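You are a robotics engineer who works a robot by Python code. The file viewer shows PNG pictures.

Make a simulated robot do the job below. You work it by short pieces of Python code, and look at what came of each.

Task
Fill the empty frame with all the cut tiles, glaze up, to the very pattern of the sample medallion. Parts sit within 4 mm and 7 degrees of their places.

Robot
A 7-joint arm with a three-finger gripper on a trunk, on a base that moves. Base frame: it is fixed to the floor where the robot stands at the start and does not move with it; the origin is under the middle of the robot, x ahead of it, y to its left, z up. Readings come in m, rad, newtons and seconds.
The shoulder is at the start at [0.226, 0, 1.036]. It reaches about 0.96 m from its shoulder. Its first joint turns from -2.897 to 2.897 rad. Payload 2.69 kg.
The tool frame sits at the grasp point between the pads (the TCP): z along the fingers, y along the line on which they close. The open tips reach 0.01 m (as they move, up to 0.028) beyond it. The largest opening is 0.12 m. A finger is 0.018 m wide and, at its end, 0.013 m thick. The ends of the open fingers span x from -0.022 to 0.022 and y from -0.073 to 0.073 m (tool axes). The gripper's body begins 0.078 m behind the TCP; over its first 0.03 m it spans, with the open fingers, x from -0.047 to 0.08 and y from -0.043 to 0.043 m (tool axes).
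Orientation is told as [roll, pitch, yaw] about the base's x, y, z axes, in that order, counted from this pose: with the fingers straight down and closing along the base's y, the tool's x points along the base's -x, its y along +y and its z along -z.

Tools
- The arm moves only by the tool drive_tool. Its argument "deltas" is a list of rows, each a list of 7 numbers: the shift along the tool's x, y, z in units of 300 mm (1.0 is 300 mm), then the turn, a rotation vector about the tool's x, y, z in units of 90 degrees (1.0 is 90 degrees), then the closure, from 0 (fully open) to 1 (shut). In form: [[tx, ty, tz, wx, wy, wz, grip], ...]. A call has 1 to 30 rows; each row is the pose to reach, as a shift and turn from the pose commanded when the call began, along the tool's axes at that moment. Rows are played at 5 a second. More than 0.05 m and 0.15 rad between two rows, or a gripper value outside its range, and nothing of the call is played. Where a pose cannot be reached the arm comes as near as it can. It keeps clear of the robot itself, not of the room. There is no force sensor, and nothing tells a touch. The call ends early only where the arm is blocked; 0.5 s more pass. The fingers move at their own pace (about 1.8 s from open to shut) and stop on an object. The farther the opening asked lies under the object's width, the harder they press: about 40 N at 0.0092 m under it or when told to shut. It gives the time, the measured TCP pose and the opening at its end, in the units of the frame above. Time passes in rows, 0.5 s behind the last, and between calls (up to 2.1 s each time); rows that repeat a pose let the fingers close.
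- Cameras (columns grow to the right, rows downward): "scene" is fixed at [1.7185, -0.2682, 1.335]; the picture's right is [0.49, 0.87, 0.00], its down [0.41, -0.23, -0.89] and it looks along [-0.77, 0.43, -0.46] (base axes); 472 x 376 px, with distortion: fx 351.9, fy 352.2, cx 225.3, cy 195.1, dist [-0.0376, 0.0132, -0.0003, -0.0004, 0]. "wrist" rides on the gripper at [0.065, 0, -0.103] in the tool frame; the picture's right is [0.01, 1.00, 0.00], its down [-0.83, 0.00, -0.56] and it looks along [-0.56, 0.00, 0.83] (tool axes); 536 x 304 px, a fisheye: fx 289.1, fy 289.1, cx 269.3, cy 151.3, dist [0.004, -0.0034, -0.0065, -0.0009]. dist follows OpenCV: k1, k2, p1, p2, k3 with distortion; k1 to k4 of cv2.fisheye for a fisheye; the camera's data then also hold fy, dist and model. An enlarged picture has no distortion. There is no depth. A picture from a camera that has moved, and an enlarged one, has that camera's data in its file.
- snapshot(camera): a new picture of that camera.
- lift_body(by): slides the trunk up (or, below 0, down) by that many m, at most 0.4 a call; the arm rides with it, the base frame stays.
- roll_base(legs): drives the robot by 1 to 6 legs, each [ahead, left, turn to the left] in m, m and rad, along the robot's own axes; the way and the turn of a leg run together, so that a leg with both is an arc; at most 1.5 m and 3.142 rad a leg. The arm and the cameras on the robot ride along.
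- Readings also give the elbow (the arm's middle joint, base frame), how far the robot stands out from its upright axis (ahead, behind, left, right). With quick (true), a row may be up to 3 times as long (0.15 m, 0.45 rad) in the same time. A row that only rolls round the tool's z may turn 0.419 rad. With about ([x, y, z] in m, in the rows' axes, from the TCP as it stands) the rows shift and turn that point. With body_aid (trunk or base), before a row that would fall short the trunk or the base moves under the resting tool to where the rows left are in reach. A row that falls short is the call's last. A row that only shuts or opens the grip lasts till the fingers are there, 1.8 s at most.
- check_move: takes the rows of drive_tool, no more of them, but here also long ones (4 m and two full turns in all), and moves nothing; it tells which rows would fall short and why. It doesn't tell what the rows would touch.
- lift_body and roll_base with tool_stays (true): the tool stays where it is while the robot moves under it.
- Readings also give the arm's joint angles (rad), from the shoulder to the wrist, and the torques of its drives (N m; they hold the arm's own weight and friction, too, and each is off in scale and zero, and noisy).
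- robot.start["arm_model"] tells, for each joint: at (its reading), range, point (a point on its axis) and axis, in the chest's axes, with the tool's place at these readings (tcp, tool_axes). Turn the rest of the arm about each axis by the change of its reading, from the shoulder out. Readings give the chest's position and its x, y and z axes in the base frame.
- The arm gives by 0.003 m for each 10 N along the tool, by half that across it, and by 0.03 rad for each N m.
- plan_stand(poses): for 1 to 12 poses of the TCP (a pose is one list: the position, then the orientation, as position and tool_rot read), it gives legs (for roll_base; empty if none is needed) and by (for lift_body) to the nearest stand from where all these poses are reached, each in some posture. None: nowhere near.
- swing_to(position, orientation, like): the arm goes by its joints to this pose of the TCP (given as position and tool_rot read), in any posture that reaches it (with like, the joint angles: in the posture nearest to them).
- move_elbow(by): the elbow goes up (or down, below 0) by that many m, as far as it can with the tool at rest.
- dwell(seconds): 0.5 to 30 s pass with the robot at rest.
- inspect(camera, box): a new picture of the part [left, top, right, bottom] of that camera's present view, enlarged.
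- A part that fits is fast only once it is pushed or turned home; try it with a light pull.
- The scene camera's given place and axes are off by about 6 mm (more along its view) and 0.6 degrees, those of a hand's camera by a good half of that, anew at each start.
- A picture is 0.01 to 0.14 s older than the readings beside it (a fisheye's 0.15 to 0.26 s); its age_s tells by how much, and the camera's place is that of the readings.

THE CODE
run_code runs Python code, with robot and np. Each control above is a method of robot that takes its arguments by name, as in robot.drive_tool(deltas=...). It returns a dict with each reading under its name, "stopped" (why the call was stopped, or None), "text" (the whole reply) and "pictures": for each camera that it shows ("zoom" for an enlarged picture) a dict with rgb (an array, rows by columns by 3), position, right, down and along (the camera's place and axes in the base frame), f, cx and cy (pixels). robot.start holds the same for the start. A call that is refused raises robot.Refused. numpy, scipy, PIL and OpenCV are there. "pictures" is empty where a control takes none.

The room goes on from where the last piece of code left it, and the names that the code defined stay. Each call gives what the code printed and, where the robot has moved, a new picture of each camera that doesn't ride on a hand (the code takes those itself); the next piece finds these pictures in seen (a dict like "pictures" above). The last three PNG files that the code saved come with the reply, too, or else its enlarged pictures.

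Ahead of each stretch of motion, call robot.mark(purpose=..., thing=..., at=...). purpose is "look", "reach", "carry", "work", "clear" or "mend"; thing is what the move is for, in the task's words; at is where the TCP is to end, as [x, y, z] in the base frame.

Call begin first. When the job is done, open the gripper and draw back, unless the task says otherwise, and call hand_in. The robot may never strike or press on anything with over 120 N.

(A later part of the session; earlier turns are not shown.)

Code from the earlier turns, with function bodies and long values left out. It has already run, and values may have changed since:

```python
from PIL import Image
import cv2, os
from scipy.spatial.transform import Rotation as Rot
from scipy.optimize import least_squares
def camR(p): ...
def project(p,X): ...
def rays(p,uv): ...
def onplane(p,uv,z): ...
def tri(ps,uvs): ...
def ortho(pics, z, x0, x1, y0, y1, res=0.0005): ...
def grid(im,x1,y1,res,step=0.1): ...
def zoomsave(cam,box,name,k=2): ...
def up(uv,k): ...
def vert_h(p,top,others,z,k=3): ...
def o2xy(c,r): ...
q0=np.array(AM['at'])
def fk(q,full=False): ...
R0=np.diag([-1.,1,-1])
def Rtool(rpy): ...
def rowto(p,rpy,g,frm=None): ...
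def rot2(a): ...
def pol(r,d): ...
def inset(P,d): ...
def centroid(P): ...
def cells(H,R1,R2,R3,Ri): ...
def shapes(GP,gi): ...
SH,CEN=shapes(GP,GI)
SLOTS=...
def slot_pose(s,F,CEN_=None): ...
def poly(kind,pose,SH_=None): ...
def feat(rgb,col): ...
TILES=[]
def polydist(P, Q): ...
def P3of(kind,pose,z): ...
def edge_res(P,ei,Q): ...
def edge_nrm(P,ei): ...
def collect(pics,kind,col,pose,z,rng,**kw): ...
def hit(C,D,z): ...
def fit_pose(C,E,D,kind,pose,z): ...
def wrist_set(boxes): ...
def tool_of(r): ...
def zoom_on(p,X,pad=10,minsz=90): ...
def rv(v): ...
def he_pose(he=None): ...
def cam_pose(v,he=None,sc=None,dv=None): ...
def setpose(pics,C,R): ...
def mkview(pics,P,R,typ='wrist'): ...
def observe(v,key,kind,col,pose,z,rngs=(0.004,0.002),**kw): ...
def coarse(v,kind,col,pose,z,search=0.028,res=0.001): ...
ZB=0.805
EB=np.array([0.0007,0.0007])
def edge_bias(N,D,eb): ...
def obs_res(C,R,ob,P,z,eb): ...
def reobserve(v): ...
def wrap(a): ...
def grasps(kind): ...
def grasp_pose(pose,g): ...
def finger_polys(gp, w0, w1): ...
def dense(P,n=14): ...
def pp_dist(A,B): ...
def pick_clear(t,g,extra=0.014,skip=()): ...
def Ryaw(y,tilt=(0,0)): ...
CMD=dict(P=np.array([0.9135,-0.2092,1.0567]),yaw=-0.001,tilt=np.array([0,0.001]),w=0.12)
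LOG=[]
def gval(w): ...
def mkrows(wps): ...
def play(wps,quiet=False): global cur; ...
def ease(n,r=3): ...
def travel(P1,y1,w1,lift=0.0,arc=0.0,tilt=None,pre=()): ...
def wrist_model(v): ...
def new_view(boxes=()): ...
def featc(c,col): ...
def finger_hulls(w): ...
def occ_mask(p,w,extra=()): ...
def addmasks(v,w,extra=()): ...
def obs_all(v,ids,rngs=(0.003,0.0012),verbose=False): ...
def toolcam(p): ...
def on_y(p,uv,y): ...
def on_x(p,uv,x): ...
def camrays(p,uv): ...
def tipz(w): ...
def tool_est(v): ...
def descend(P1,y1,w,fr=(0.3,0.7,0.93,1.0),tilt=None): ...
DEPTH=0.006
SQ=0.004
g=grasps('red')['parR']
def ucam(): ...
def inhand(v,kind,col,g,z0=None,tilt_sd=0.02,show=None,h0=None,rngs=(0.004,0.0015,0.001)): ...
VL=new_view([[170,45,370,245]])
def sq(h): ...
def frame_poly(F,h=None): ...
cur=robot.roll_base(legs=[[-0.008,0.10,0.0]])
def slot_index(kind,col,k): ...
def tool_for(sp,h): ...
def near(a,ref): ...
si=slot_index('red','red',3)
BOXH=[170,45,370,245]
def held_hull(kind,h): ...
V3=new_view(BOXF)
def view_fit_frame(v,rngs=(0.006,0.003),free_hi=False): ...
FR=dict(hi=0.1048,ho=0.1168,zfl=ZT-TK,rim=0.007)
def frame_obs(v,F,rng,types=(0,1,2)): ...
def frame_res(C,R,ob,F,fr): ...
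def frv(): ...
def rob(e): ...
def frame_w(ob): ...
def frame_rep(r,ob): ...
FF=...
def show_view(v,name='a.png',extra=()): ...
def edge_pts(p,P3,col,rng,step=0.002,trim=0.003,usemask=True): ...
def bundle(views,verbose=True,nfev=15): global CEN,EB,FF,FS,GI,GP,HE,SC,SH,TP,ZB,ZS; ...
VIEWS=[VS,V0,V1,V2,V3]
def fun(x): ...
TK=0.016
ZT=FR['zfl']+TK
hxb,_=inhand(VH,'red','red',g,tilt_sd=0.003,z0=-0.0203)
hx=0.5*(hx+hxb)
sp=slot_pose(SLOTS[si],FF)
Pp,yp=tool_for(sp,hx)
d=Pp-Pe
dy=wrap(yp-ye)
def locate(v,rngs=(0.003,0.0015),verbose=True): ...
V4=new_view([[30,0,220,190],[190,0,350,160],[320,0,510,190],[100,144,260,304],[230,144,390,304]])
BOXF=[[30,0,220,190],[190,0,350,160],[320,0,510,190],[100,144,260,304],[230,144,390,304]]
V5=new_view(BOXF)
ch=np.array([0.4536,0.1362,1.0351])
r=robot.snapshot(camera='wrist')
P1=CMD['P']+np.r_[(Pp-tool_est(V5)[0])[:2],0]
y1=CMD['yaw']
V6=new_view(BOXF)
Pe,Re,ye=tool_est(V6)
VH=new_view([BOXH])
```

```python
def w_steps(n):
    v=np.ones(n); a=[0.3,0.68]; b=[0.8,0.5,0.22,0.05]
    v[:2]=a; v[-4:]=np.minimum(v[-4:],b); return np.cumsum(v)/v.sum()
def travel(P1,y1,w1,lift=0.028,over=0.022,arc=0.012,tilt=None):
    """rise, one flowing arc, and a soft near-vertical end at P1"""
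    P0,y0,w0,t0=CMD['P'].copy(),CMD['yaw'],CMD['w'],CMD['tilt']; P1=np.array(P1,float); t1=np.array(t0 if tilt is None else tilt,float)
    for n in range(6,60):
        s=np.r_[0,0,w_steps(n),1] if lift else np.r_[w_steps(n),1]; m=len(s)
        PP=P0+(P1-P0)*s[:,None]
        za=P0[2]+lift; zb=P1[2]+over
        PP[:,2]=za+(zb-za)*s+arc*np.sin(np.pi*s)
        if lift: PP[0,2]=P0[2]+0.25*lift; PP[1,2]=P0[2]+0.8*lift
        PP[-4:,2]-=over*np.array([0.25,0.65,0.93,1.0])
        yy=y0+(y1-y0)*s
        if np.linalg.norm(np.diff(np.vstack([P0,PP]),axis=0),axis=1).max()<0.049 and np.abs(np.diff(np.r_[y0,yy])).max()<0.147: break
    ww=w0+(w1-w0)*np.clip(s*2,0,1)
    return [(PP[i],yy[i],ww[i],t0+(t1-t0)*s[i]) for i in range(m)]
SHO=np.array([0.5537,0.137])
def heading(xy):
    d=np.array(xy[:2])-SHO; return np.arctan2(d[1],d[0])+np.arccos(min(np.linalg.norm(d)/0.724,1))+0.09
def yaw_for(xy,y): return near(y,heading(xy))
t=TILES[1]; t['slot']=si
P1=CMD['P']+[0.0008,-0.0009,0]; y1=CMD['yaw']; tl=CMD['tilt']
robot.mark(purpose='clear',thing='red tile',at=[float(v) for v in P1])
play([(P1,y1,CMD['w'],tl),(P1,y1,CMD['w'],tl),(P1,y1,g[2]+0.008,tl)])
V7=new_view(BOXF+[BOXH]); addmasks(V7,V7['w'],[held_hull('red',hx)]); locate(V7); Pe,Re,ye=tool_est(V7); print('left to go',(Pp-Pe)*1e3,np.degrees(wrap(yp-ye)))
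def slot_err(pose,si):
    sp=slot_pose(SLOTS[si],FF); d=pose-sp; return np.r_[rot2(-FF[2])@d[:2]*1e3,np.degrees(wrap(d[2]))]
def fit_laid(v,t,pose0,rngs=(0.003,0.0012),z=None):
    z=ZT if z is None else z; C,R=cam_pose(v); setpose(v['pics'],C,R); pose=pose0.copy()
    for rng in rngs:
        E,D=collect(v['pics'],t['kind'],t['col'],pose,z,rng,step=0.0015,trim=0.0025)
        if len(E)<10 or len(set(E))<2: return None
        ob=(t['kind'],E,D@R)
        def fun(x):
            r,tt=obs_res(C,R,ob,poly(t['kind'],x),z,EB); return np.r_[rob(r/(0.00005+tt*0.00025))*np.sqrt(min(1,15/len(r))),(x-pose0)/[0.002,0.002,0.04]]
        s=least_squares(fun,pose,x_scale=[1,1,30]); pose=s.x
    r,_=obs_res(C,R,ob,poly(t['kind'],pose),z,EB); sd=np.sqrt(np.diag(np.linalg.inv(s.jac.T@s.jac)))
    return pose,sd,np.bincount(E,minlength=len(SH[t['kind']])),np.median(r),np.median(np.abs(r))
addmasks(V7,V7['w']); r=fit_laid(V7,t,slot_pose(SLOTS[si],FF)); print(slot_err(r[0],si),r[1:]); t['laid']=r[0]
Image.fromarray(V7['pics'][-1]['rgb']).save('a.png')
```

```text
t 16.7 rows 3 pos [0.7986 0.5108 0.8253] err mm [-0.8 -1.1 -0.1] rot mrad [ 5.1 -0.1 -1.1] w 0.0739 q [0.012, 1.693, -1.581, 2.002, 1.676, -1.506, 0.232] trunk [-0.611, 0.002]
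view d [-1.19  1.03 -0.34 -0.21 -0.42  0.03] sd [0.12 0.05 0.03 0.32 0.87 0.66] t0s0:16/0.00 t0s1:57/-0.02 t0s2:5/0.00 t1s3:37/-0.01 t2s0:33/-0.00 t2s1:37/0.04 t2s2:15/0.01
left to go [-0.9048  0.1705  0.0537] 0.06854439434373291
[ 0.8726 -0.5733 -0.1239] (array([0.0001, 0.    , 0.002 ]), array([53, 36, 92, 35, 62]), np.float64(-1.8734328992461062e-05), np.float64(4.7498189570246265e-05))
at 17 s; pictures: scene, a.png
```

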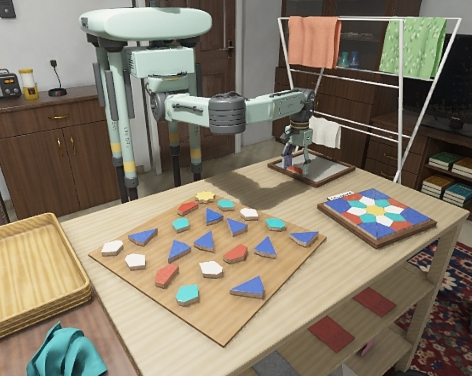

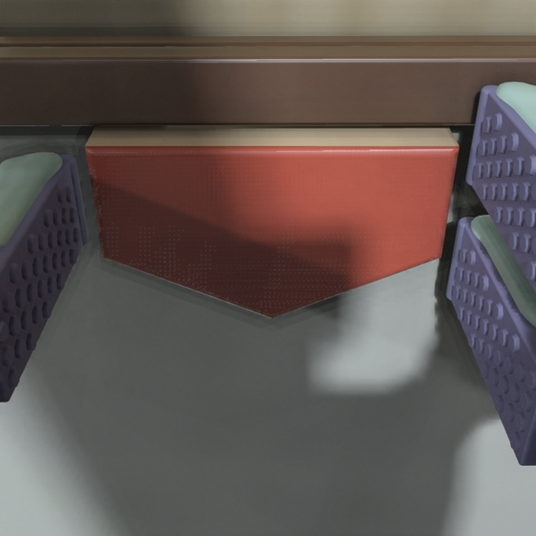

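```python
EXTRA=0.013
def go_hover(ti,gname,extra=EXTRA,**kw):
    global JOB
    t=TILES[ti]; g=grasps(t['kind'])[gname]; gp=grasp_pose(t['pose'],g); y=yaw_for(gp,gp[2])
    print('tile',ti,t['col'],'clear',pick_clear(t,g,extra),'yaw %.0f -> %.0f'%(np.degrees(CMD['yaw']),np.degrees(y)),'q7 %.2f'%(heading(gp)-y))
    zg=ZB-DEPTH+tipz(g[2]); wps=travel([gp[0],gp[1],zg+0.026],y,g[2]+extra,**kw)
    txt=robot.check_move(deltas=mkrows(wps))['text']
    if 'every row' not in txt: raise RuntimeError(txt)
    JOB=dict(t=t,g=g,gname=gname)
    robot.mark(purpose='reach',thing=NAME[t['col']],at=[float(gp[0]),float(gp[1]),float(zg)])
    play(wps); look_pick()
NAME={'red':'red tile','blue':'blue tile','teal':'turquoise tile','white':'white tile','yellow':'yellow star tile'}
def look_pick():
    t=JOB['t']; v=new_view([[180,10,360,190]]); v['pics']+=wrist_set([[40,0,220,180],[320,0,500,180],[170,124,350,304]]); addmasks(v,v['w'])
    for u in TILES:
        if u.get('slot') is None and np.linalg.norm(u['pose'][:2]-v['P'][:2])<0.2:
            r=observe(v,('t',u['id']),u['kind'],u['col'],u['pose'],ZB,(0.004,0.002,0.0012))
            if r and (r[3]>0.00035 or np.linalg.norm(r[0][:2]-u['pose'][:2])>0.006 or r[1]<25) and u is not t: v['obs'].pop(('t',u['id']))
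    def fun(x):
        C,R=cam_pose(v,dv=x[:6]); out=[x[:6]/np.r_[[0.001]*3,[0.0015]*3]]
        for key,ob in v['obs'].items():
            u=TILES[key[1]]; j=6+3*list(v['obs']).index(key); r,tt=obs_res(C,R,ob,poly(u['kind'],u['pose']+x[j:j+3]),ZB,EB)
            out+=[rob(r/(0.00005+tt*0.00025))*np.sqrt(min(1,15/len(r))),x[j:j+3]/[0.0006,0.0006,0.015]]
        return np.concatenate(out)
    s=least_squares(fun,np.zeros(6+3*len(v['obs'])),x_scale=0.001); v['d']=s.x[:6]
    j=6+3*list(v['obs']).index(('t',t['id'])); pose=t['pose']+s.x[j:j+3]; C,R=cam_pose(v); setpose(v['pics'],C,R)
    ob=v['obs'][('t',t['id'])]; r,_=obs_res(C,R,ob,poly(t['kind'],pose),ZB,EB)
    gp=grasp_pose(pose,JOB['g']); Pe,Re,ye=tool_est(v)
    JOB.update(d=np.r_[gp[:2],ZB-DEPTH+tipz(JOB['g'][2])]-Pe,dy=wrap(gp[2]-ye),vp=v); VIEWS.append(v)
    print('seen',[k[1] for k in v['obs']],'view d',np.round(v['d']*1e3,1),'est-cmd',np.round((Pe-CMD['P'])*1e3,1),'tile d',np.round(s.x[j:j+3]*1e3,1),'n',np.bincount(ob[1]),'mad %.3f'%(np.median(np.abs(r))*1e3),'| to go',np.round(JOB['d']*1e3,1),'%.2f deg'%np.degrees(JOB['dy']))
    im=v['pics'][0]['rgb'].copy(); cv2.polylines(im,[np.int32(project(v['pics'][0],P3of(t['kind'],pose,ZB))*16)],True,(0,255,0),1,cv2.LINE_AA,4); JOB['im']=im
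    Image.fromarray(im).save('p.png')
VIEWS+= [V4,V7]
for v in (V3,): v['loose']=3
DEPTH=0.007
go_hover(20,'s4')
bundle(VIEWS,2)
```

```text
tile 20 yellow clear (0.013588868817280421, 18) yaw 100 -> 141 q7 -1.18
Traceback (most recent call last):
  File "code35", line 37, in <module>
    go_hover(20,'s4')
    ~~~~~~~~^^^^^^^^^
  File "code35", line 9, in go_hover
    if 'every row' not in txt: raise RuntimeError(txt)
                               ^^^^^^^^^^^^^^^^^^^^^^^
RuntimeError: would fall short: row 13, 14, 15 (row 13: joint 4 at its end (1 is at the shoulder); short by 0.008 m and 0.017 rad; the last pose is in reach with the trunk moved by -0.05 m; with body_aid the robot looks for a place from which the rows are in reach)
at 17 s; pictures: scene
```

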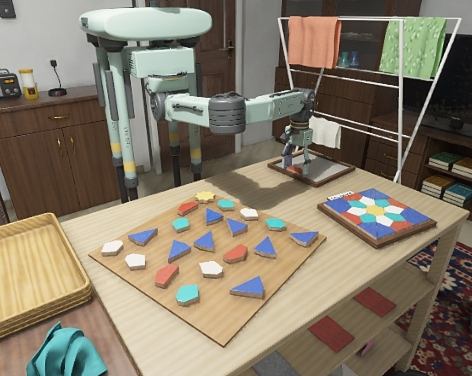

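```python
for e in (2.3,2.4,2.5,2.566):
    q=q0.copy(); q[3]=e; _,_,pts,_=fk(q,True); print(e,np.linalg.norm(pts[5]-pts[1]))
t=TILES[20]; g=grasps('star')['s4']; gp=grasp_pose(t['pose'],g); y=yaw_for(gp,gp[2]); zg=ZB-DEPTH+tipz(g[2]); print(gp,np.linalg.norm(gp[:2]-SHO))
DZ=0.08
wps=travel([gp[0],gp[1],zg+0.026+DZ],y,g[2]+EXTRA,over=0.0,arc=0.015)[:-1]
print(len(wps),robot.check_move(deltas=mkrows(wps))['text'])
```

```text
2.3 0.358488969665373
2.4 0.32663467907912414
2.5 0.29396397204130026
2.566 0.2719936578245055
[0.8161 0.1362 2.4631] 0.26236994513424783
14 every row is in reach
at 17 s; pictures: scene
```

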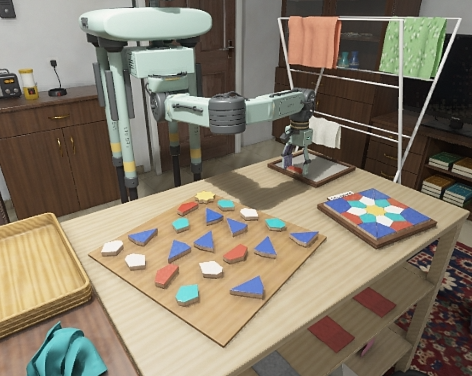

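```python
JOB=dict(t=t,g=g,gname='s4')
robot.mark(purpose='reach',thing=NAME['yellow'],at=[float(gp[0]),float(gp[1]),float(zg)])
play(wps)
cur=robot.lift_body(by=-DZ); print(cur['text']); CMD['P']=CMD['P']-[0,0,DZ]
look_pick()
bundle(VIEWS,2)
```

```text
t 20.0 rows 14 pos [0.8169 0.1359 0.9291] err mm [ 0.8 -0.3  0.5] rot mrad [ 5.3  3.4 -2.1] w 0.0729 q [1.286, 1.707, -1.134, 2.501, 2.009, -1.707, -1.185] trunk [-0.611, 0.002]
time: 21.6
position: [0.8168, 0.136, 0.8472]
tool_rot: [-0.002, -0.004, 2.461]
gripper_width: 0.0729
joint angles: [1.285, 1.702, -1.14, 2.505, 2.002, -1.709, -1.182]
joint torques: [0.81, 11.34, 6.36, -3.17, -0.09, 0.09, -0.08]
elbow: [0.6833, -0.195, 1.0196]
trunk travel left (down, up): [-0.531, 0.082]
robot x, y, heading: [0.3213, 0.1324, -0.001]
stands out: [0.565, 0.306, 0.306, 0.391]
chest position: [0.4544, 0.1364, 0.9569]
chest axes: [[1.0, -0.0002, 0.0001], [0.0002, 1.0, 0.0], [-0.0001, 0.0, 1.0]]
seen [18, 20] view d [ 1.4 -0.9  2.6  1.2 -1.6 -0.2] est-cmd [ 2.1 -1.1  1.2] tile d [-0.3  0.1 -0.3] n [4 4 5 8 8 8 8 5 3 0 3 4 4 2 3 4] mad 0.037 | to go [ -2.4   1.1 -27.2] 0.11 deg
scene 43 mad 0.103 mm [0. 0. 0. 0. 0. 0.]
wrist 6 mad 0.145 mm [ 0.3  0.2 -0.3  0.1 -0.8 -0.1]
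wrist 16 mad 0.083 mm [-0.4 -0.9  0.7 -0.3 -0.5 -1.2]
wrist 4 mad 0.027 mm [-0.1  1.1 -2.   1.6  0.3  0.9]
wrist 1 mad 0.020 mm [ 1.2  0.   0.9 -1.6 -0.3  0.5]
wrist 1 mad 0.030 mm [-0.1 -0.8 -0.3 -0.4  0.2  0.1]
wrist 1 mad 0.028 mm [ 0.1  0.8  0.1 -0.4 -0.2  0.1]
wrist 2 mad 0.040 mm [ 0.5 -0.1  1.8  1.2 -1.  -0.4]
it 4 HE [-2.905  -0.6805  6.2114  3.2675 -2.9363  6.1991] [0.3314 0.1882 0.7165 0.8025 0.7609 1.3453]
SC [ -7.2379  -3.2314  -8.4946 -10.0538  -2.8732   9.6907]
GP [105.1616  34.0378  66.0845  88.1269  26.1328] GI 0.6109825342230283 [0.2442 0.1125 0.1533 0.1972 0.0851 0.0423]
ZB 0.8027341995812816 ZS 0.804839483998639 [0.9508 1.2238] EB [0.7996 0.5029] TP [ 0.1828  9.2591 22.8169]
FF [0.7811 0.6023 0.1835] [105.664  118.4518 788.8189   7.6586] [0.592  0.7358 1.6558 0.2093 0.2268 0.8859 0.0959]
at 22 s; pictures: scene, p.png
```

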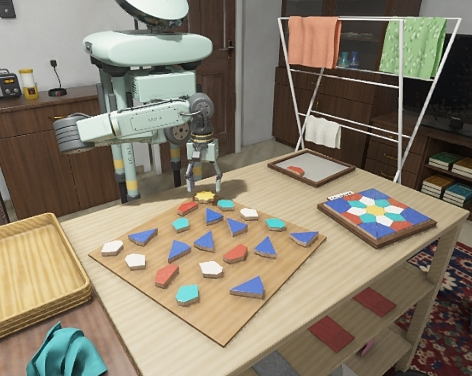

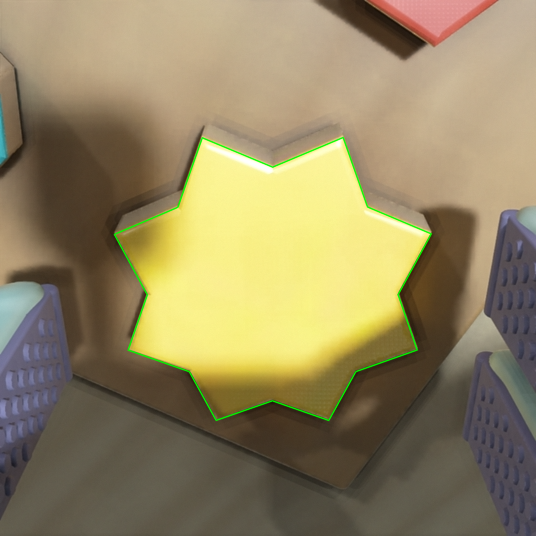

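```python
ZT=FR['zfl']+TK; HI=FR['hi']
def grip(dz=0.0,sq=None):
    t=JOB['t']; g=JOB['g']=grasps(t['kind'])[JOB['gname']]; P1=CMD['P']+JOB['d']+[0,0,dz]; y1=CMD['yaw']+JOB['dy']; tl=CMD['tilt']
    wps=descend(P1,y1,CMD['w'],fr=(0.35,0.8,0.97,1.0)); wc=g[2]-(SQ if sq is None else sq); wps.append((P1,y1,wc,tl))
    txt=robot.check_move(deltas=mkrows(wps))['text']
    if 'every row' not in txt: raise RuntimeError(txt)
    robot.mark(purpose='reach',thing=NAME[t['col']],at=[float(v) for v in P1])
    play(wps); print('width expected %.4f'%g[2])
    JOB['vg']=new_view([BOXH]); JOB['h'],_=inhand(JOB['vg'],t['kind'],t['col'],g,tilt_sd=0.003,show='h.png')
grip(dz=0.0006)
```

```text
t 23.3 rows 5 pos [0.8151 0.1371 0.8217] err mm [ 1.5 -0.2 -0.3] rot mrad [ 0.  -6.4  4.9] w 0.0599 q [1.285, 1.667, -1.215, 2.548, 1.916, -1.682, -1.169] trunk [-0.531, 0.082]
width expected 0.0599
in hand: off mm [-0.4  -0.06] turn deg -0.12 depth 7.09 tilt mrad [ 3.7 -0.9] n [10 10 10 10 10 10 10 10  9  6 10 10 10  4 10 10] mad 0.073 sd [0.07 0.03 1.4  0.13 2.25 2.43]
at 23 s; pictures: scene, h.png
```

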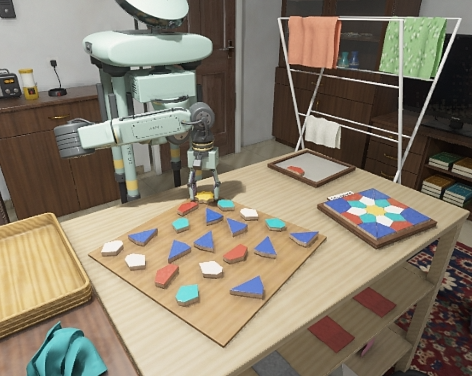

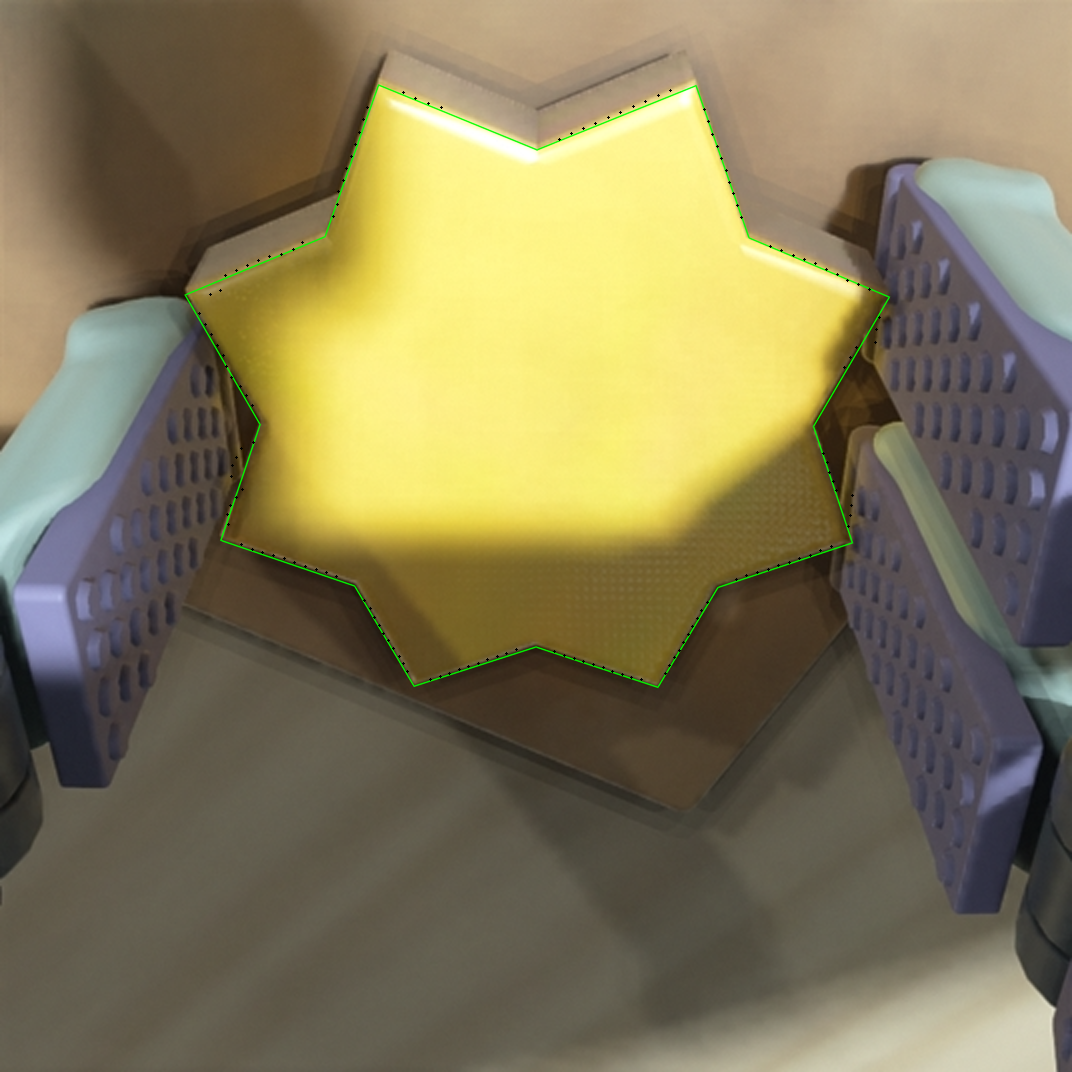

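```python
OFF=np.array([-0.0007,-0.0005,0.0003]); HOV=0.020
def laid_tiles(): return [u for u in TILES if u.get('laid') is not None]
def tile_mask(p,us):
    m=np.zeros(p['rgb'].shape[:2],np.uint8)
    for u in us:
        P=inset(poly(u['kind'],u['laid']),-0.0008); X=np.vstack([np.c_[P,np.full(len(P),ZT)],np.c_[P,np.full(len(P),ZT-TK)]])
        if ((X-p['position'])@p['along']).min()<0.01: continue
        cv2.fillConvexPoly(m,cv2.convexHull(np.int32(np.clip(project(p,X),-2e4,2e4))),1)
    return m
def survey(v,prior=0.0004,skip=(),verbose=True,rngs=(0.003,0.0013)):
    """camera pose and laid tiles together, the frame being fixed"""
    us=[u for u in laid_tiles() if u['id'] not in skip]; poses={u['id']:u['laid'].copy() for u in us}
    for rng in rngs:
        C,R=cam_pose(v); setpose(v['pics'],C,R)
        for p in v['pics']: p['tmask']=tile_mask(p,laid_tiles())
        ob=frame_obs(v,FF,rng); obs={}
        for u in us:
            E,D=collect(v['pics'],u['kind'],u['col'],poses[u['id']],ZT,min(rng,0.002),step=0.002,trim=0.0025)
            if len(E)>=8: obs[u['id']]=(u['kind'],E,D@R)
        ids=list(obs)
        def fun(x):
            C,R=cam_pose(v,dv=x[:6]); out=[x[:6]/np.r_[[0.0012]*3,[0.0015]*3]]
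            if len(ob[0]): r,t=frame_res(C,R,ob,FF,frv()); out.append(rob(r/(0.00005+t*0.0003))*frame_w(ob))
            for k,i in enumerate(ids):
                dx=x[6+3*k:9+3*k]; r,tt=obs_res(C,R,obs[i],poly(TILES[i]['kind'],TILES[i]['laid']+dx),ZT,EB)
                pr=TILES[i].get('sd',prior)
                out+=[rob(r/(0.00006+tt*0.0004))*np.sqrt(min(1,10/len(r))),rob(dx/[pr,pr,pr/0.04])]
            return np.concatenate(out)
        s=least_squares(fun,np.r_[v['d'],np.concatenate([poses[i]-TILES[i]['laid'] for i in ids]+[np.zeros(0)])],x_scale=0.001,max_nfev=25); v['d']=s.x[:6]
        for k,i in enumerate(ids): poses[i]=TILES[i]['laid']+s.x[6+3*k:9+3*k]
    sd=np.sqrt(np.diag(np.linalg.inv(s.jac.T@s.jac))); C,R=cam_pose(v); setpose(v['pics'],C,R); v['obs'][('f',0)]=ob; v['lobs']=obs; v['lposes']={i:poses[i] for i in ids}
    Pe,Re,ye=tool_est(v)
    if verbose:
        print('view d',np.round(v['d']*1e3,1),'sd',np.round(sd[:6]*1e3,2),'est-cmd',np.round((Pe-v['cmd']['P'])*1e3,2),'yaw %.1f'%(1e3*wrap(ye-v['cmd']['yaw'])))
        if len(ob[0]): print('  ',frame_rep(frame_res(C,R,ob,FF,frv())[0],ob))
        for k,i in enumerate(ids):
            r,_=obs_res(C,R,obs[i],poly(TILES[i]['kind'],poses[i]),ZT,EB); mv=poses[i]-TILES[i]['laid']
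            if verbose>1 or np.linalg.norm(mv[:2])>0.0004 or abs(mv[2])>0.012 or abs(np.median(r))>0.00015:
                print('   tile',i,'err',np.round(slot_err(poses[i],TILES[i]['slot']),2),'moved',np.round(mv[:2]*1e3,2),'n',len(r),'med %.2f mad %.2f'%(np.median(r)*1e3,np.median(np.abs(r))*1e3),'sd',np.round(sd[6+3*k:8+3*k]*1e3,2))
    v['lsd']={i:sd[6+3*k:9+3*k] for k,i in enumerate(ids)}
    return v
def commit(v):
    for i,p in v['lposes'].items():
        TILES[i]['laid']=p.copy(); TILES[i].pop('sd',None)
def sdist(P,Q):
    d=polydist(P,Q); Pf=(P*1000).astype(np.float32)
    ins=np.array([cv2.pointPolygonTest(Pf,(float(q[0]*1000),float(q[1]*1000)),False)>0 for q in Q]); return np.where(ins,-d,d)
def gaps(kind,pose,si,with_nominal=False):
    P=poly(kind,pose); out={}; by={u['slot']:u for u in laid_tiles()}
    Q=dense(P,4); L=(Q-FF[:2])@rot2(FF[2]); d=HI-np.abs(L).max(1); out['rim']=d
    for j,s in enumerate(SLOTS):
        if j==si or (j not in by and not with_nominal): continue
        pj=by[j]['laid'] if j in by else slot_pose(s,FF)
        if np.linalg.norm(pj[:2]-pose[:2])>0.085: continue
        Pj=poly(s[0],pj); out[j]=np.r_[sdist(Pj,Q),sdist(P,Pj)]
    return out
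def best_pose(kind,si,k45=0):
    sp=slot_pose(SLOTS[si],FF); by={u['slot'] for u in laid_tiles()}
    def cost(x):
        G=gaps(kind,sp+x*[0.001,0.001,0.025],si,True)
        return sum((1 if (j=='rim' or j in by) else 0.35)*np.exp(-np.clip(d,-0.003,1)/0.0005).sum() for j,d in G.items())+0.3*(x@x)
    from scipy.optimize import minimize
    s=minimize(cost,np.zeros(3),method='Nelder-Mead',options=dict(initial_simplex=np.vstack([np.zeros(3),0.4*np.eye(3)]),xatol=0.03,fatol=1e-3))
    return sp+s.x*[0.001,0.001,0.025]
def gap_rep(kind,pose,si): return {j:round(float(d.min())*1e3,2) for j,d in gaps(kind,pose,si).items() if d.min()<0.004}
def place_z(Pp,yp,w):
    """lowest TCP height: tile on the floor, or finger tips just over rim / laid tiles"""
    fp=finger_polys(np.r_[Pp[:2],yp],w,w+0.009); z=Pp[2]; why='floor'; tip=tipz(w)
    if any(np.abs((f-FF[:2])@rot2(FF[2])).max()>HI-0.001 for f in fp) and z-tip<FR['zfl']+FR['rim']+0.0006: z=FR['zfl']+FR['rim']+0.0006+tip; why='rim'
    if any(pp_dist(f,poly(u['kind'],u['laid']))<0.0008 for f in fp for u in laid_tiles() if np.linalg.norm(u['laid'][:2]-Pp[:2])<0.11): z=ZT+0.0008+tip; why='tiles'
    return z,why
def carry(si,turn=0.0,**kw):
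    t=JOB['t']; JOB['si']=si; JOB['turn']=turn; sp=best_pose(t['kind'],si); JOB['sp']=sp
    Pp,yp=tool_for(sp+[0,0,turn],JOB['h']); yp=yaw_for(Pp,yp)
    print('slot',si,SLOTS[si][:2],'aim',np.round(slot_err(sp,si),2),gap_rep(t['kind'],sp,si),'yaw %.0f -> %.0f'%(np.degrees(CMD['yaw']),np.degrees(yp)),'q7 %.2f'%(heading(Pp)-yp),place_z(Pp,yp,JOB['g'][2]))
    wps=travel(Pp-OFF+[0,0,HOV],yp,CMD['w'],**{'lift':0.034,'over':0.016,**kw})
    txt=robot.check_move(deltas=mkrows(wps))['text']
    if 'every row' not in txt: raise RuntimeError(txt)
    robot.mark(purpose='carry',thing=NAME[t['col']],at=[float(v) for v in Pp])
    play(wps); look_place()
BOXF=[[20,0,210,190],[180,0,360,180],[330,0,520,190],[60,114,250,304],[180,124,360,304],[290,114,480,304]]
def look_place(update_h=True,name='a.png',verbose=True):
    t=JOB['t']; g=JOB['g']; si=JOB['si']
    vh=new_view([BOXH]); h,_=inhand(vh,t['kind'],t['col'],g,tilt_sd=0.003,h0=JOB['h'],z0=JOB['h'][3],rngs=(0.002,0.001)); JOB['h_new']=h
    if update_h: JOB['h']=0.5*(JOB['h']+h) if np.abs(h-JOB['h'])[[0,1,3]].max()<0.0008 and abs(h[2]-JOB['h'][2])<0.01 else h
    v=new_view(BOXF); addmasks(v,v['w'],[held_hull(t['kind'],JOB['h'])]); survey(v,verbose=verbose); commit(v); JOB['v']=v; JOB.setdefault('views',[]).append(v)
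    sp=best_pose(t['kind'],si); JOB['sp']=sp; Pp,yp=tool_for(sp+[0,0,JOB['turn']],JOB['h']); Pe,Re,ye=tool_est(v)
    # where the held tile is now
    Ru=Re@R0; c=Pe+Ru@JOB['h'][[0,1,3]]; now=np.r_[c[:2],ye+JOB['h'][2]-JOB['turn']]; JOB['now']=now
    z,why=place_z(Pp,yp,v['w']); dy=wrap(sp[2]-now[2]); off=(c-Pe)[:2]
    JOB.update(d=np.r_[sp[:2]-rot2(dy)@off-Pe[:2],z-Pe[2]],dy=dy,why=why,Pp=Pp)
    print('aim',np.round(slot_err(sp,si),2),'now',np.round(slot_err(now,si),2),'gaps now',gap_rep(t['kind'],now,si),'bottom over floor %.1f'%((c[2]-ZT)*1e3),'| to go',np.round(JOB['d']*1e3,2),'%.2f deg'%np.degrees(dy),why)
    show_view(v,name,[(P3of(u['kind'],u['laid'],ZT),(0,255,0)) for u in laid_tiles()]+[(P3of(t['kind'],now+[0,0,JOB['turn']],c[2]),(255,0,255))])
# star: choose the turn that suits the wrist
sp=slot_pose(SLOTS[0],FF); opts=[(abs(wrap(sp[2]+k*np.pi/4-JOB['h'][2]-CMD['yaw']-0.3)),k) for k in range(8)]; k=min(opts)[1]
carry(0,turn=k*np.pi/4)
```

```text
slot 0 ('star', 'yellow') aim [0. 0. 0.] {} yaw 141 -> 168 q7 -0.95 (np.float64(0.8237917469512266), 'floor')
t 26.9 rows 16 pos [0.7801 0.6025 0.8447] err mm [-1.1  0.4  1.2] rot mrad [ 1.3 -3.3  1.5] w 0.0599 q [-0.246, 1.862, -1.511, 1.684, 1.862, -1.595, -0.993] trunk [-0.531, 0.082]
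in hand: off mm [ 0.01 -0.09] turn deg -0.15 depth 6.34 tilt mrad [-0.6  1.4] n [10 10 10 10 10 10 10 10 10 10 10 10 10 10 10 10] mad 0.064 sd [0.07 0.03 1.32 0.12 2.3  2.23]
view d [-0.   1.2  0.9  0.  -0.7 -0.7] sd [0.12 0.15 0.05 0.88 0.88 0.57] est-cmd [-1.13  1.56  2.09] yaw 0.7
   t0s0:19/0.00 t0s1:44/-0.06 t0s2:62/0.00 t0s3:8/-1.30 t2s0:11/-0.03 t2s1:56/0.04 t2s2:66/0.01 t2s3:53/0.00
   tile 1 err [ 1.15 -0.11 -0.05] moved [ 1.55 -0.17] n 45 med -0.01 mad 0.12 sd [0.19 0.13]
aim [0. 0. 0.] now [-0.15  2.21  0.03] gaps now {} bottom over floor 21.4 | to go [  0.55  -2.14 -21.42] -0.03 deg floor
at 27 s; pictures: scene, a.png
```

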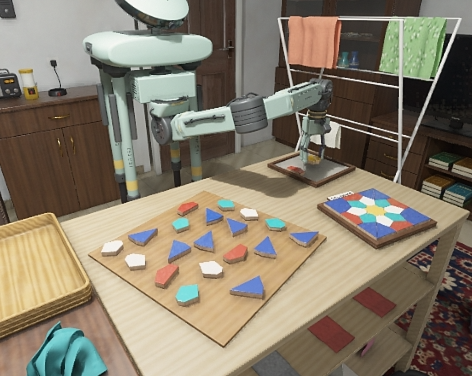

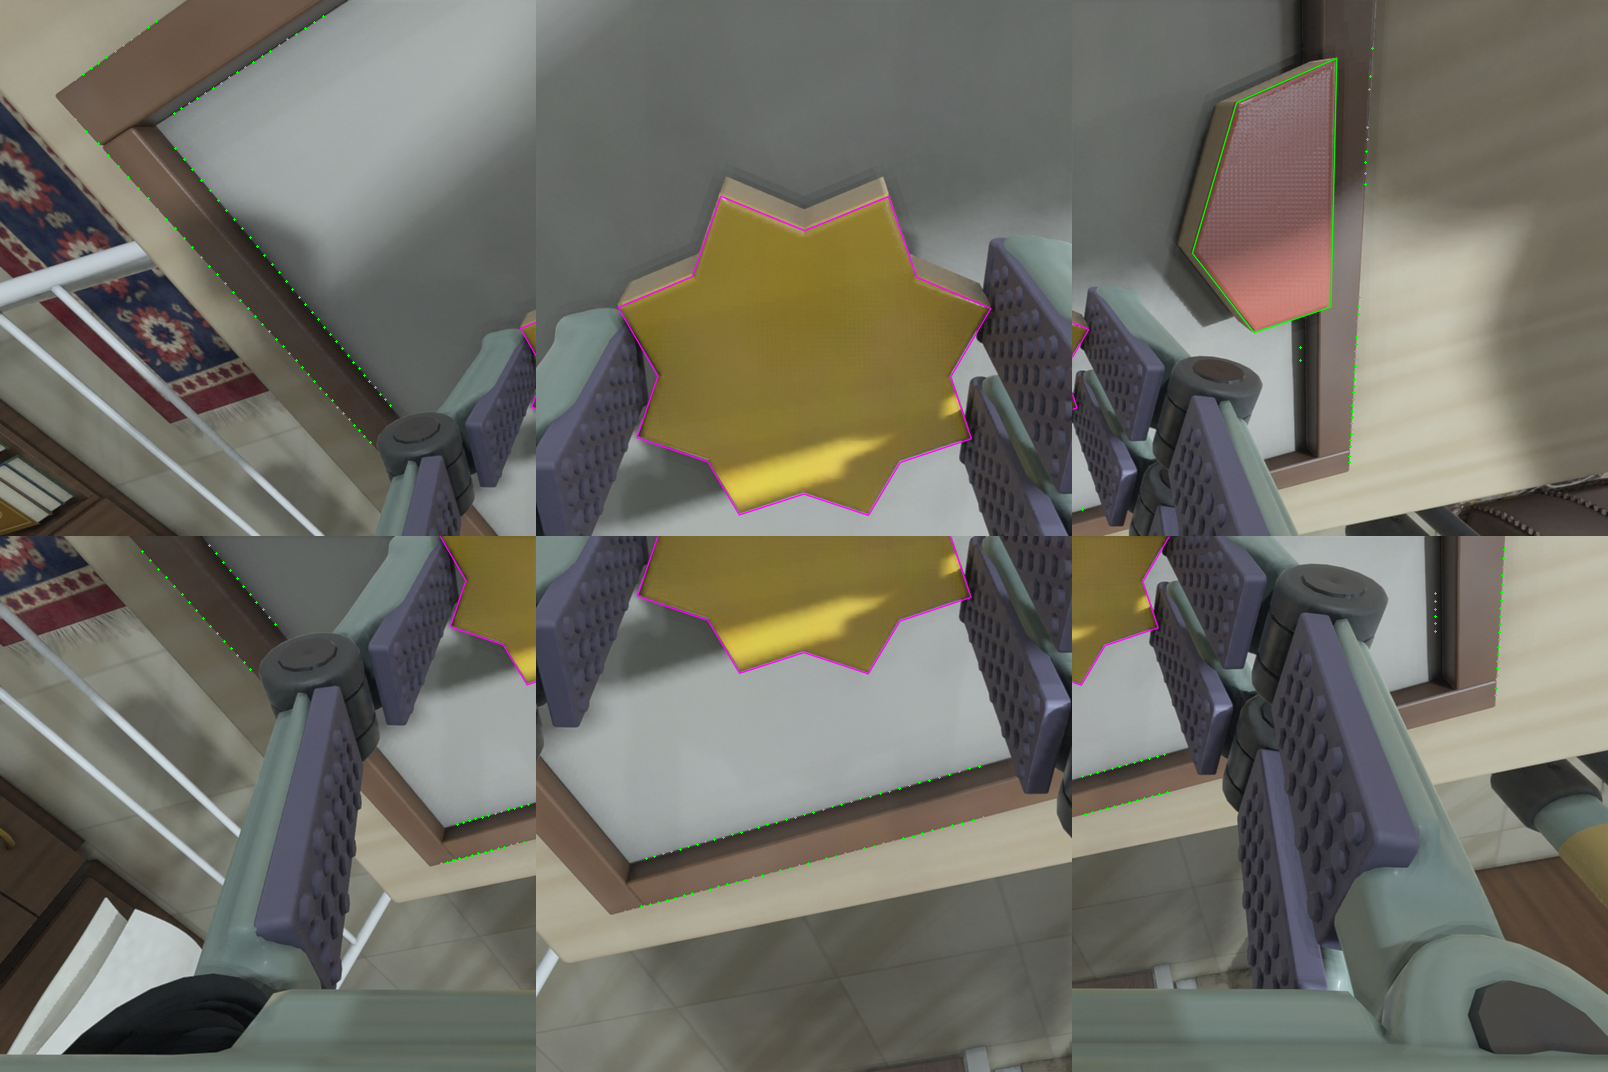

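```python
_fo=frame_obs
def frame_obs(v,F,rng,types=(0,1,2)):
    T,E,D=_fo(v,F,rng,types); ok=~((T==0)&(E==3)); return T[ok],E[ok],D[ok]
TK=0.0156; ZT=FR['zfl']+TK
def lower(dz=0.0,**kw):
    P1=CMD['P']+JOB['d']+[0,0,dz]; y1=CMD['yaw']+JOB['dy']
    play(descend(P1,y1,CMD['w'],fr=(0.18,0.55,0.88,1.0))); look_place(**kw)
lower()
```

```text
t 27.9 rows 4 pos [0.7835 0.6012 0.823 ] err mm [1.8 1.2 0.9] rot mrad [ 4.8 -6.1  2. ] w 0.0599 q [-0.241, 1.829, -1.532, 1.703, 1.826, -1.573, -0.984] trunk [-0.531, 0.082]
in hand: off mm [ 0.01 -0.08] turn deg -0.12 depth 6.29 tilt mrad [-2.1 -0.2] n [10 10 10 10 10 10 10 10 10 10 10 10 10 10 10 10] mad 0.086 sd [0.07 0.03 1.42 0.13 2.41 2.36]
view d [-1.2 -0.3  2.4 -3.2  1.4 -1. ] sd [0.1  0.14 0.05 0.88 0.75 0.59] est-cmd [0.54 0.93 3.35] yaw 1.0
   t0s0:18/0.00 t0s1:50/-0.07 t0s2:62/-0.00 t2s0:6/0.01 t2s1:62/0.01 t2s2:63/0.02 t2s3:64/-0.01
   tile 1 err [ 0.96 -0.47 -0.1 ] moved [-0.12 -0.39] n 63 med -0.02 mad 0.07 sd [0.17 0.12]
aim [0. 0. 0.] now [ 1.45 -0.88  0.02] gaps now {} bottom over floor 1.4 | to go [-1.58  0.6  -1.44] -0.02 deg floor
at 28 s; pictures: scene, a.png
```

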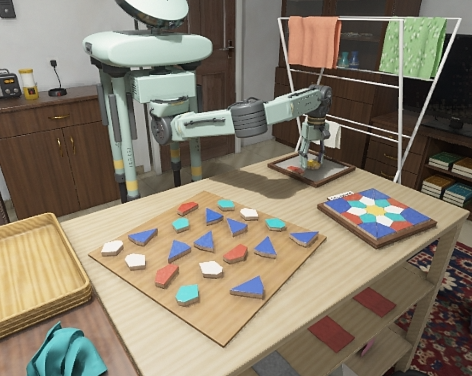

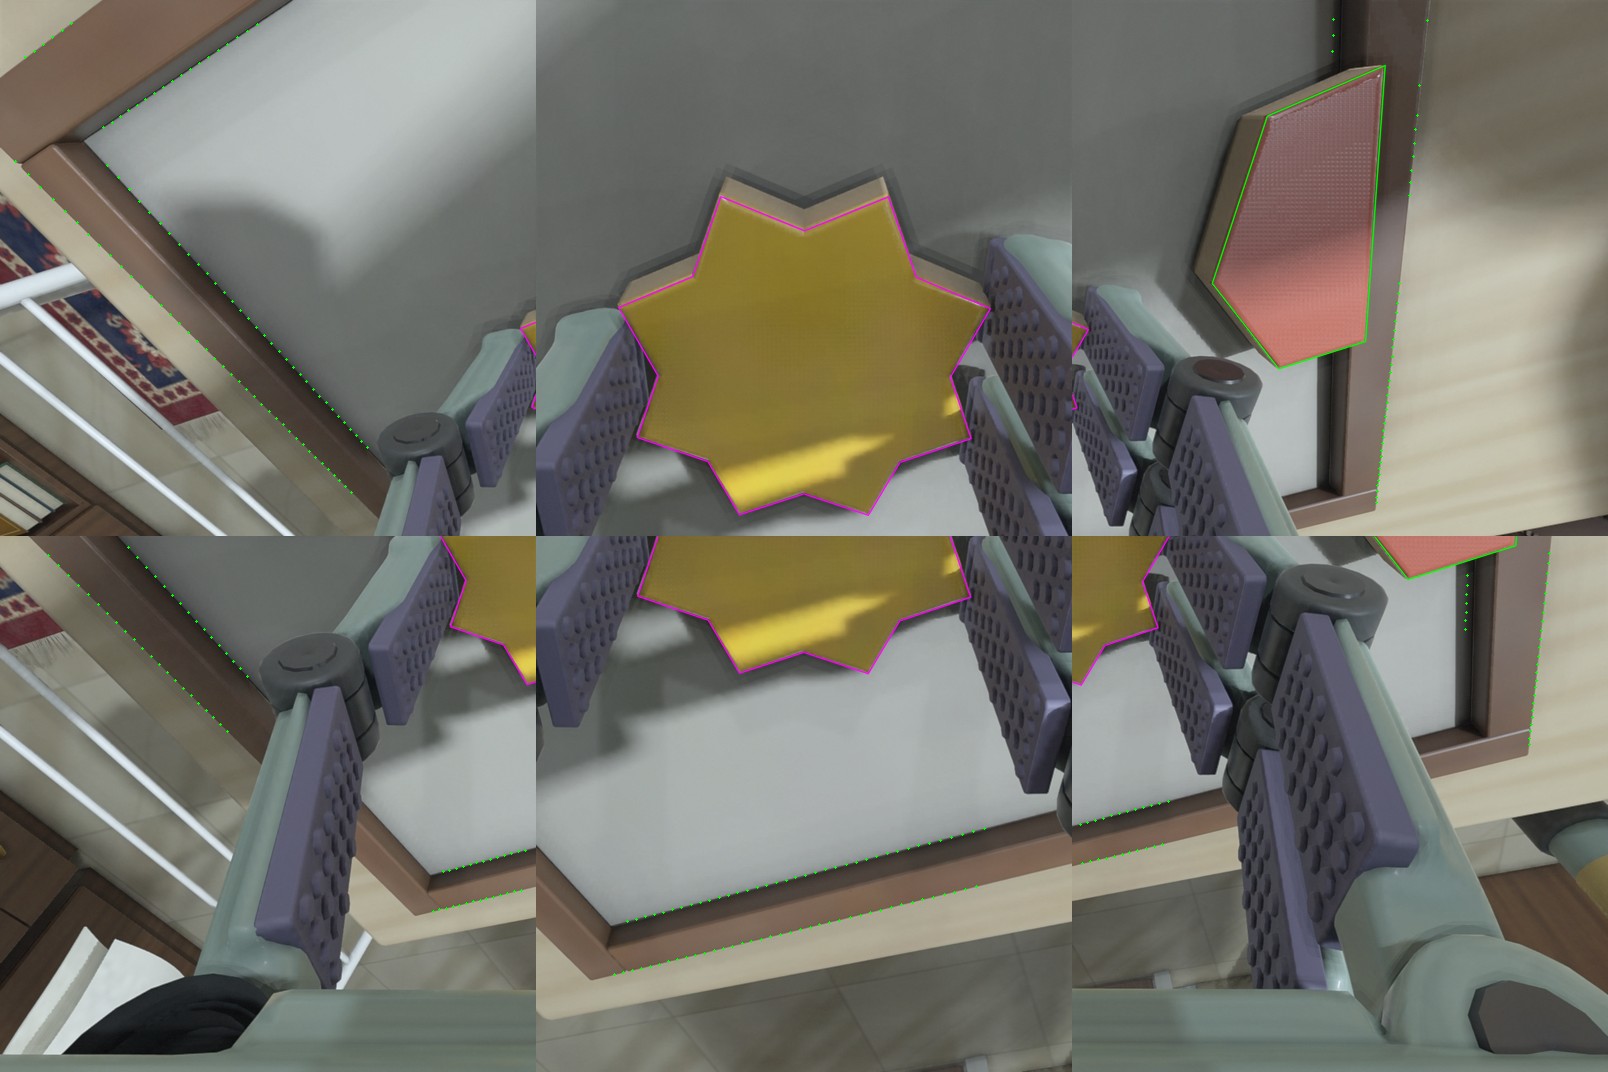

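```python
cur=robot.dwell(seconds=0.5); print(cur['position'],cur['tool_rot'],cur['joint angles'],cur['joint torques'])
look_place()
```

```text
[0.7835, 0.6012, 0.823] [-0.004, 0.005, 2.936] [-0.241, 1.829, -1.532, 1.703, 1.826, -1.574, -0.984] [-0.74, 15.96, 8.05, -1.12, 0.44, 0.23, -0.1]
in hand: off mm [ 0.01 -0.1 ] turn deg -0.09 depth 6.39 tilt mrad [-2.2 -0. ] n [10 10 10 10 10 10 10 10 10 10 10 10 10 10 10 10] mad 0.082 sd [0.07 0.04 1.44 0.14 2.41 2.39]
view d [-0.8  0.5  0.7 -0.1 -0.3 -1.5] sd [0.1  0.14 0.05 0.85 0.75 0.6 ] est-cmd [0.92 1.76 1.63] yaw 0.5
   t0s0:18/0.02 t0s1:50/-0.04 t0s2:60/0.00 t2s0:6/-0.01 t2s1:60/0.03 t2s2:63/0.03 t2s3:64/0.00
aim [0. 0. 0.] now [ 1.96 -0.08  0.01] gaps now {} bottom over floor -0.3 | to go [-1.94 -0.28  0.33] -0.01 deg floor
at 28 s; pictures: scene, a.png
```

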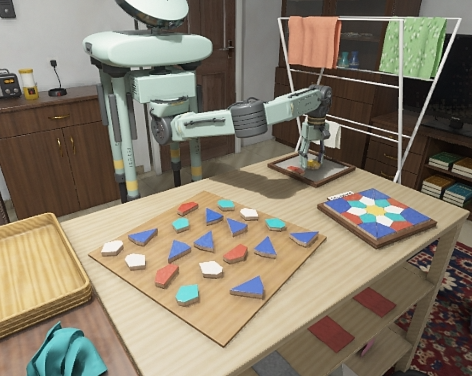

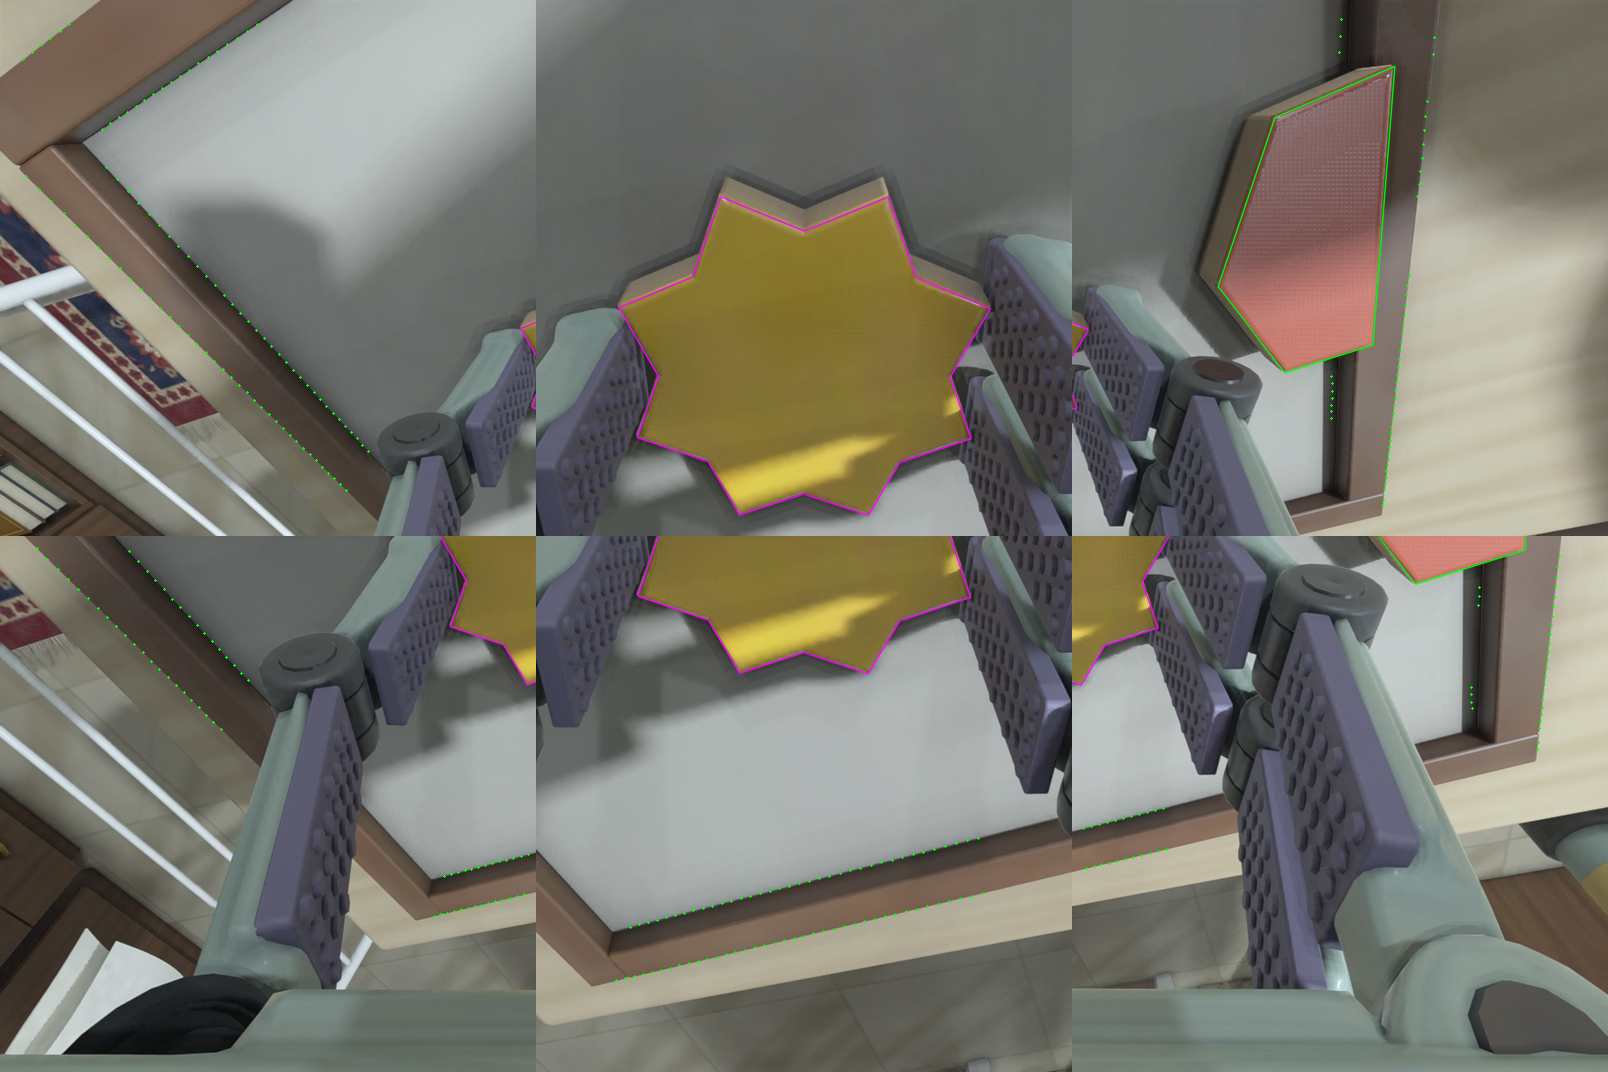

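```python
def jac(q):
    p,R,pts,axs=fk(np.array(q),True); return np.vstack([np.cross(axs,p-pts).T,axs.T])
REC=[]
def record():
    v=JOB['v']; Pe,Re,ye=tool_est(v); e=np.r_[Pe-CMD['P'],Rot.from_matrix(Re@Ryaw(CMD['yaw'],CMD['tilt']).T).as_rotvec()]
    REC.append(dict(t=cur['time'],q=np.array(cur['joint angles']),tau=np.array(cur['joint torques']),e=e,cmd=dict(CMD)))
record()
def nudge(d=None,dy=None,**kw):
    P1=CMD['P']+(JOB['d'] if d is None else d); y1=CMD['yaw']+(JOB['dy'] if dy is None else dy)
    play([(P1,y1,CMD['w'],CMD['tilt'])]*2); look_place(**kw); record()
print(np.round(jac(cur['joint angles']),2))
nudge()
print((REC[-1]['q']-REC[-2]['q'])*1e3,(REC[-1]['e']-REC[-2]['e'])*1e3,REC[-1]['tau'])
```

```text
[[ 0.46  0.13 -0.15 -0.31 -0.22 -0.09  0.  ]
 [-0.23  0.03  0.18 -0.15 -0.09  0.22 -0.  ]
 [ 0.    0.33  0.38 -0.09 -0.    0.    0.  ]
 [ 0.    0.24  0.94 -0.24 -0.37  0.93  0.01]
 [ 0.   -0.97  0.23 -0.1   0.93  0.37  0.  ]
 [-1.    0.    0.26  0.97  0.    0.01 -1.  ]]
t 28.9 rows 2 pos [0.7799 0.6015 0.8246] err mm [0.1 1.8 2.2] rot mrad [ 2.9 -5.7  3.2] w 0.0599 q [-0.241, 1.829, -1.531, 1.71, 1.826, -1.574, -0.979] trunk [-0.531, 0.082]
in hand: off mm [ 0.01 -0.1 ] turn deg -0.09 depth 6.38 tilt mrad [-2.2 -0.1] n [10 10 10 10 10 10 10 10 10 10 10 10 10 10 10 10] mad 0.085 sd [0.07 0.04 1.45 0.14 2.43 2.39]
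view d [ 2.7  0.2 -0.9 -0.1 -0.5 -2.5] sd [0.1  0.14 0.05 0.85 0.75 0.6 ] est-cmd [2.83 2.03 1.31] yaw 0.8
   t0s0:18/0.02 t0s1:50/-0.05 t0s2:60/0.00 t2s0:6/-0.02 t2s1:60/0.03 t2s2:63/0.02 t2s3:65/0.01
aim [0. 0. 0.] now [ 1.91 -0.07  0.02] gaps now {} bottom over floor -0.3 | to go [-1.89 -0.28  0.35] -0.02 deg floor
[0. 0. 1. 7. 0. 0. 5.] [ 1.9144  0.2656 -0.3192  0.0451 -0.1554  0.2265] [-0.26 15.77  8.17 -1.3   0.51  0.11 -0.11]
at 29 s; pictures: scene, a.png
```

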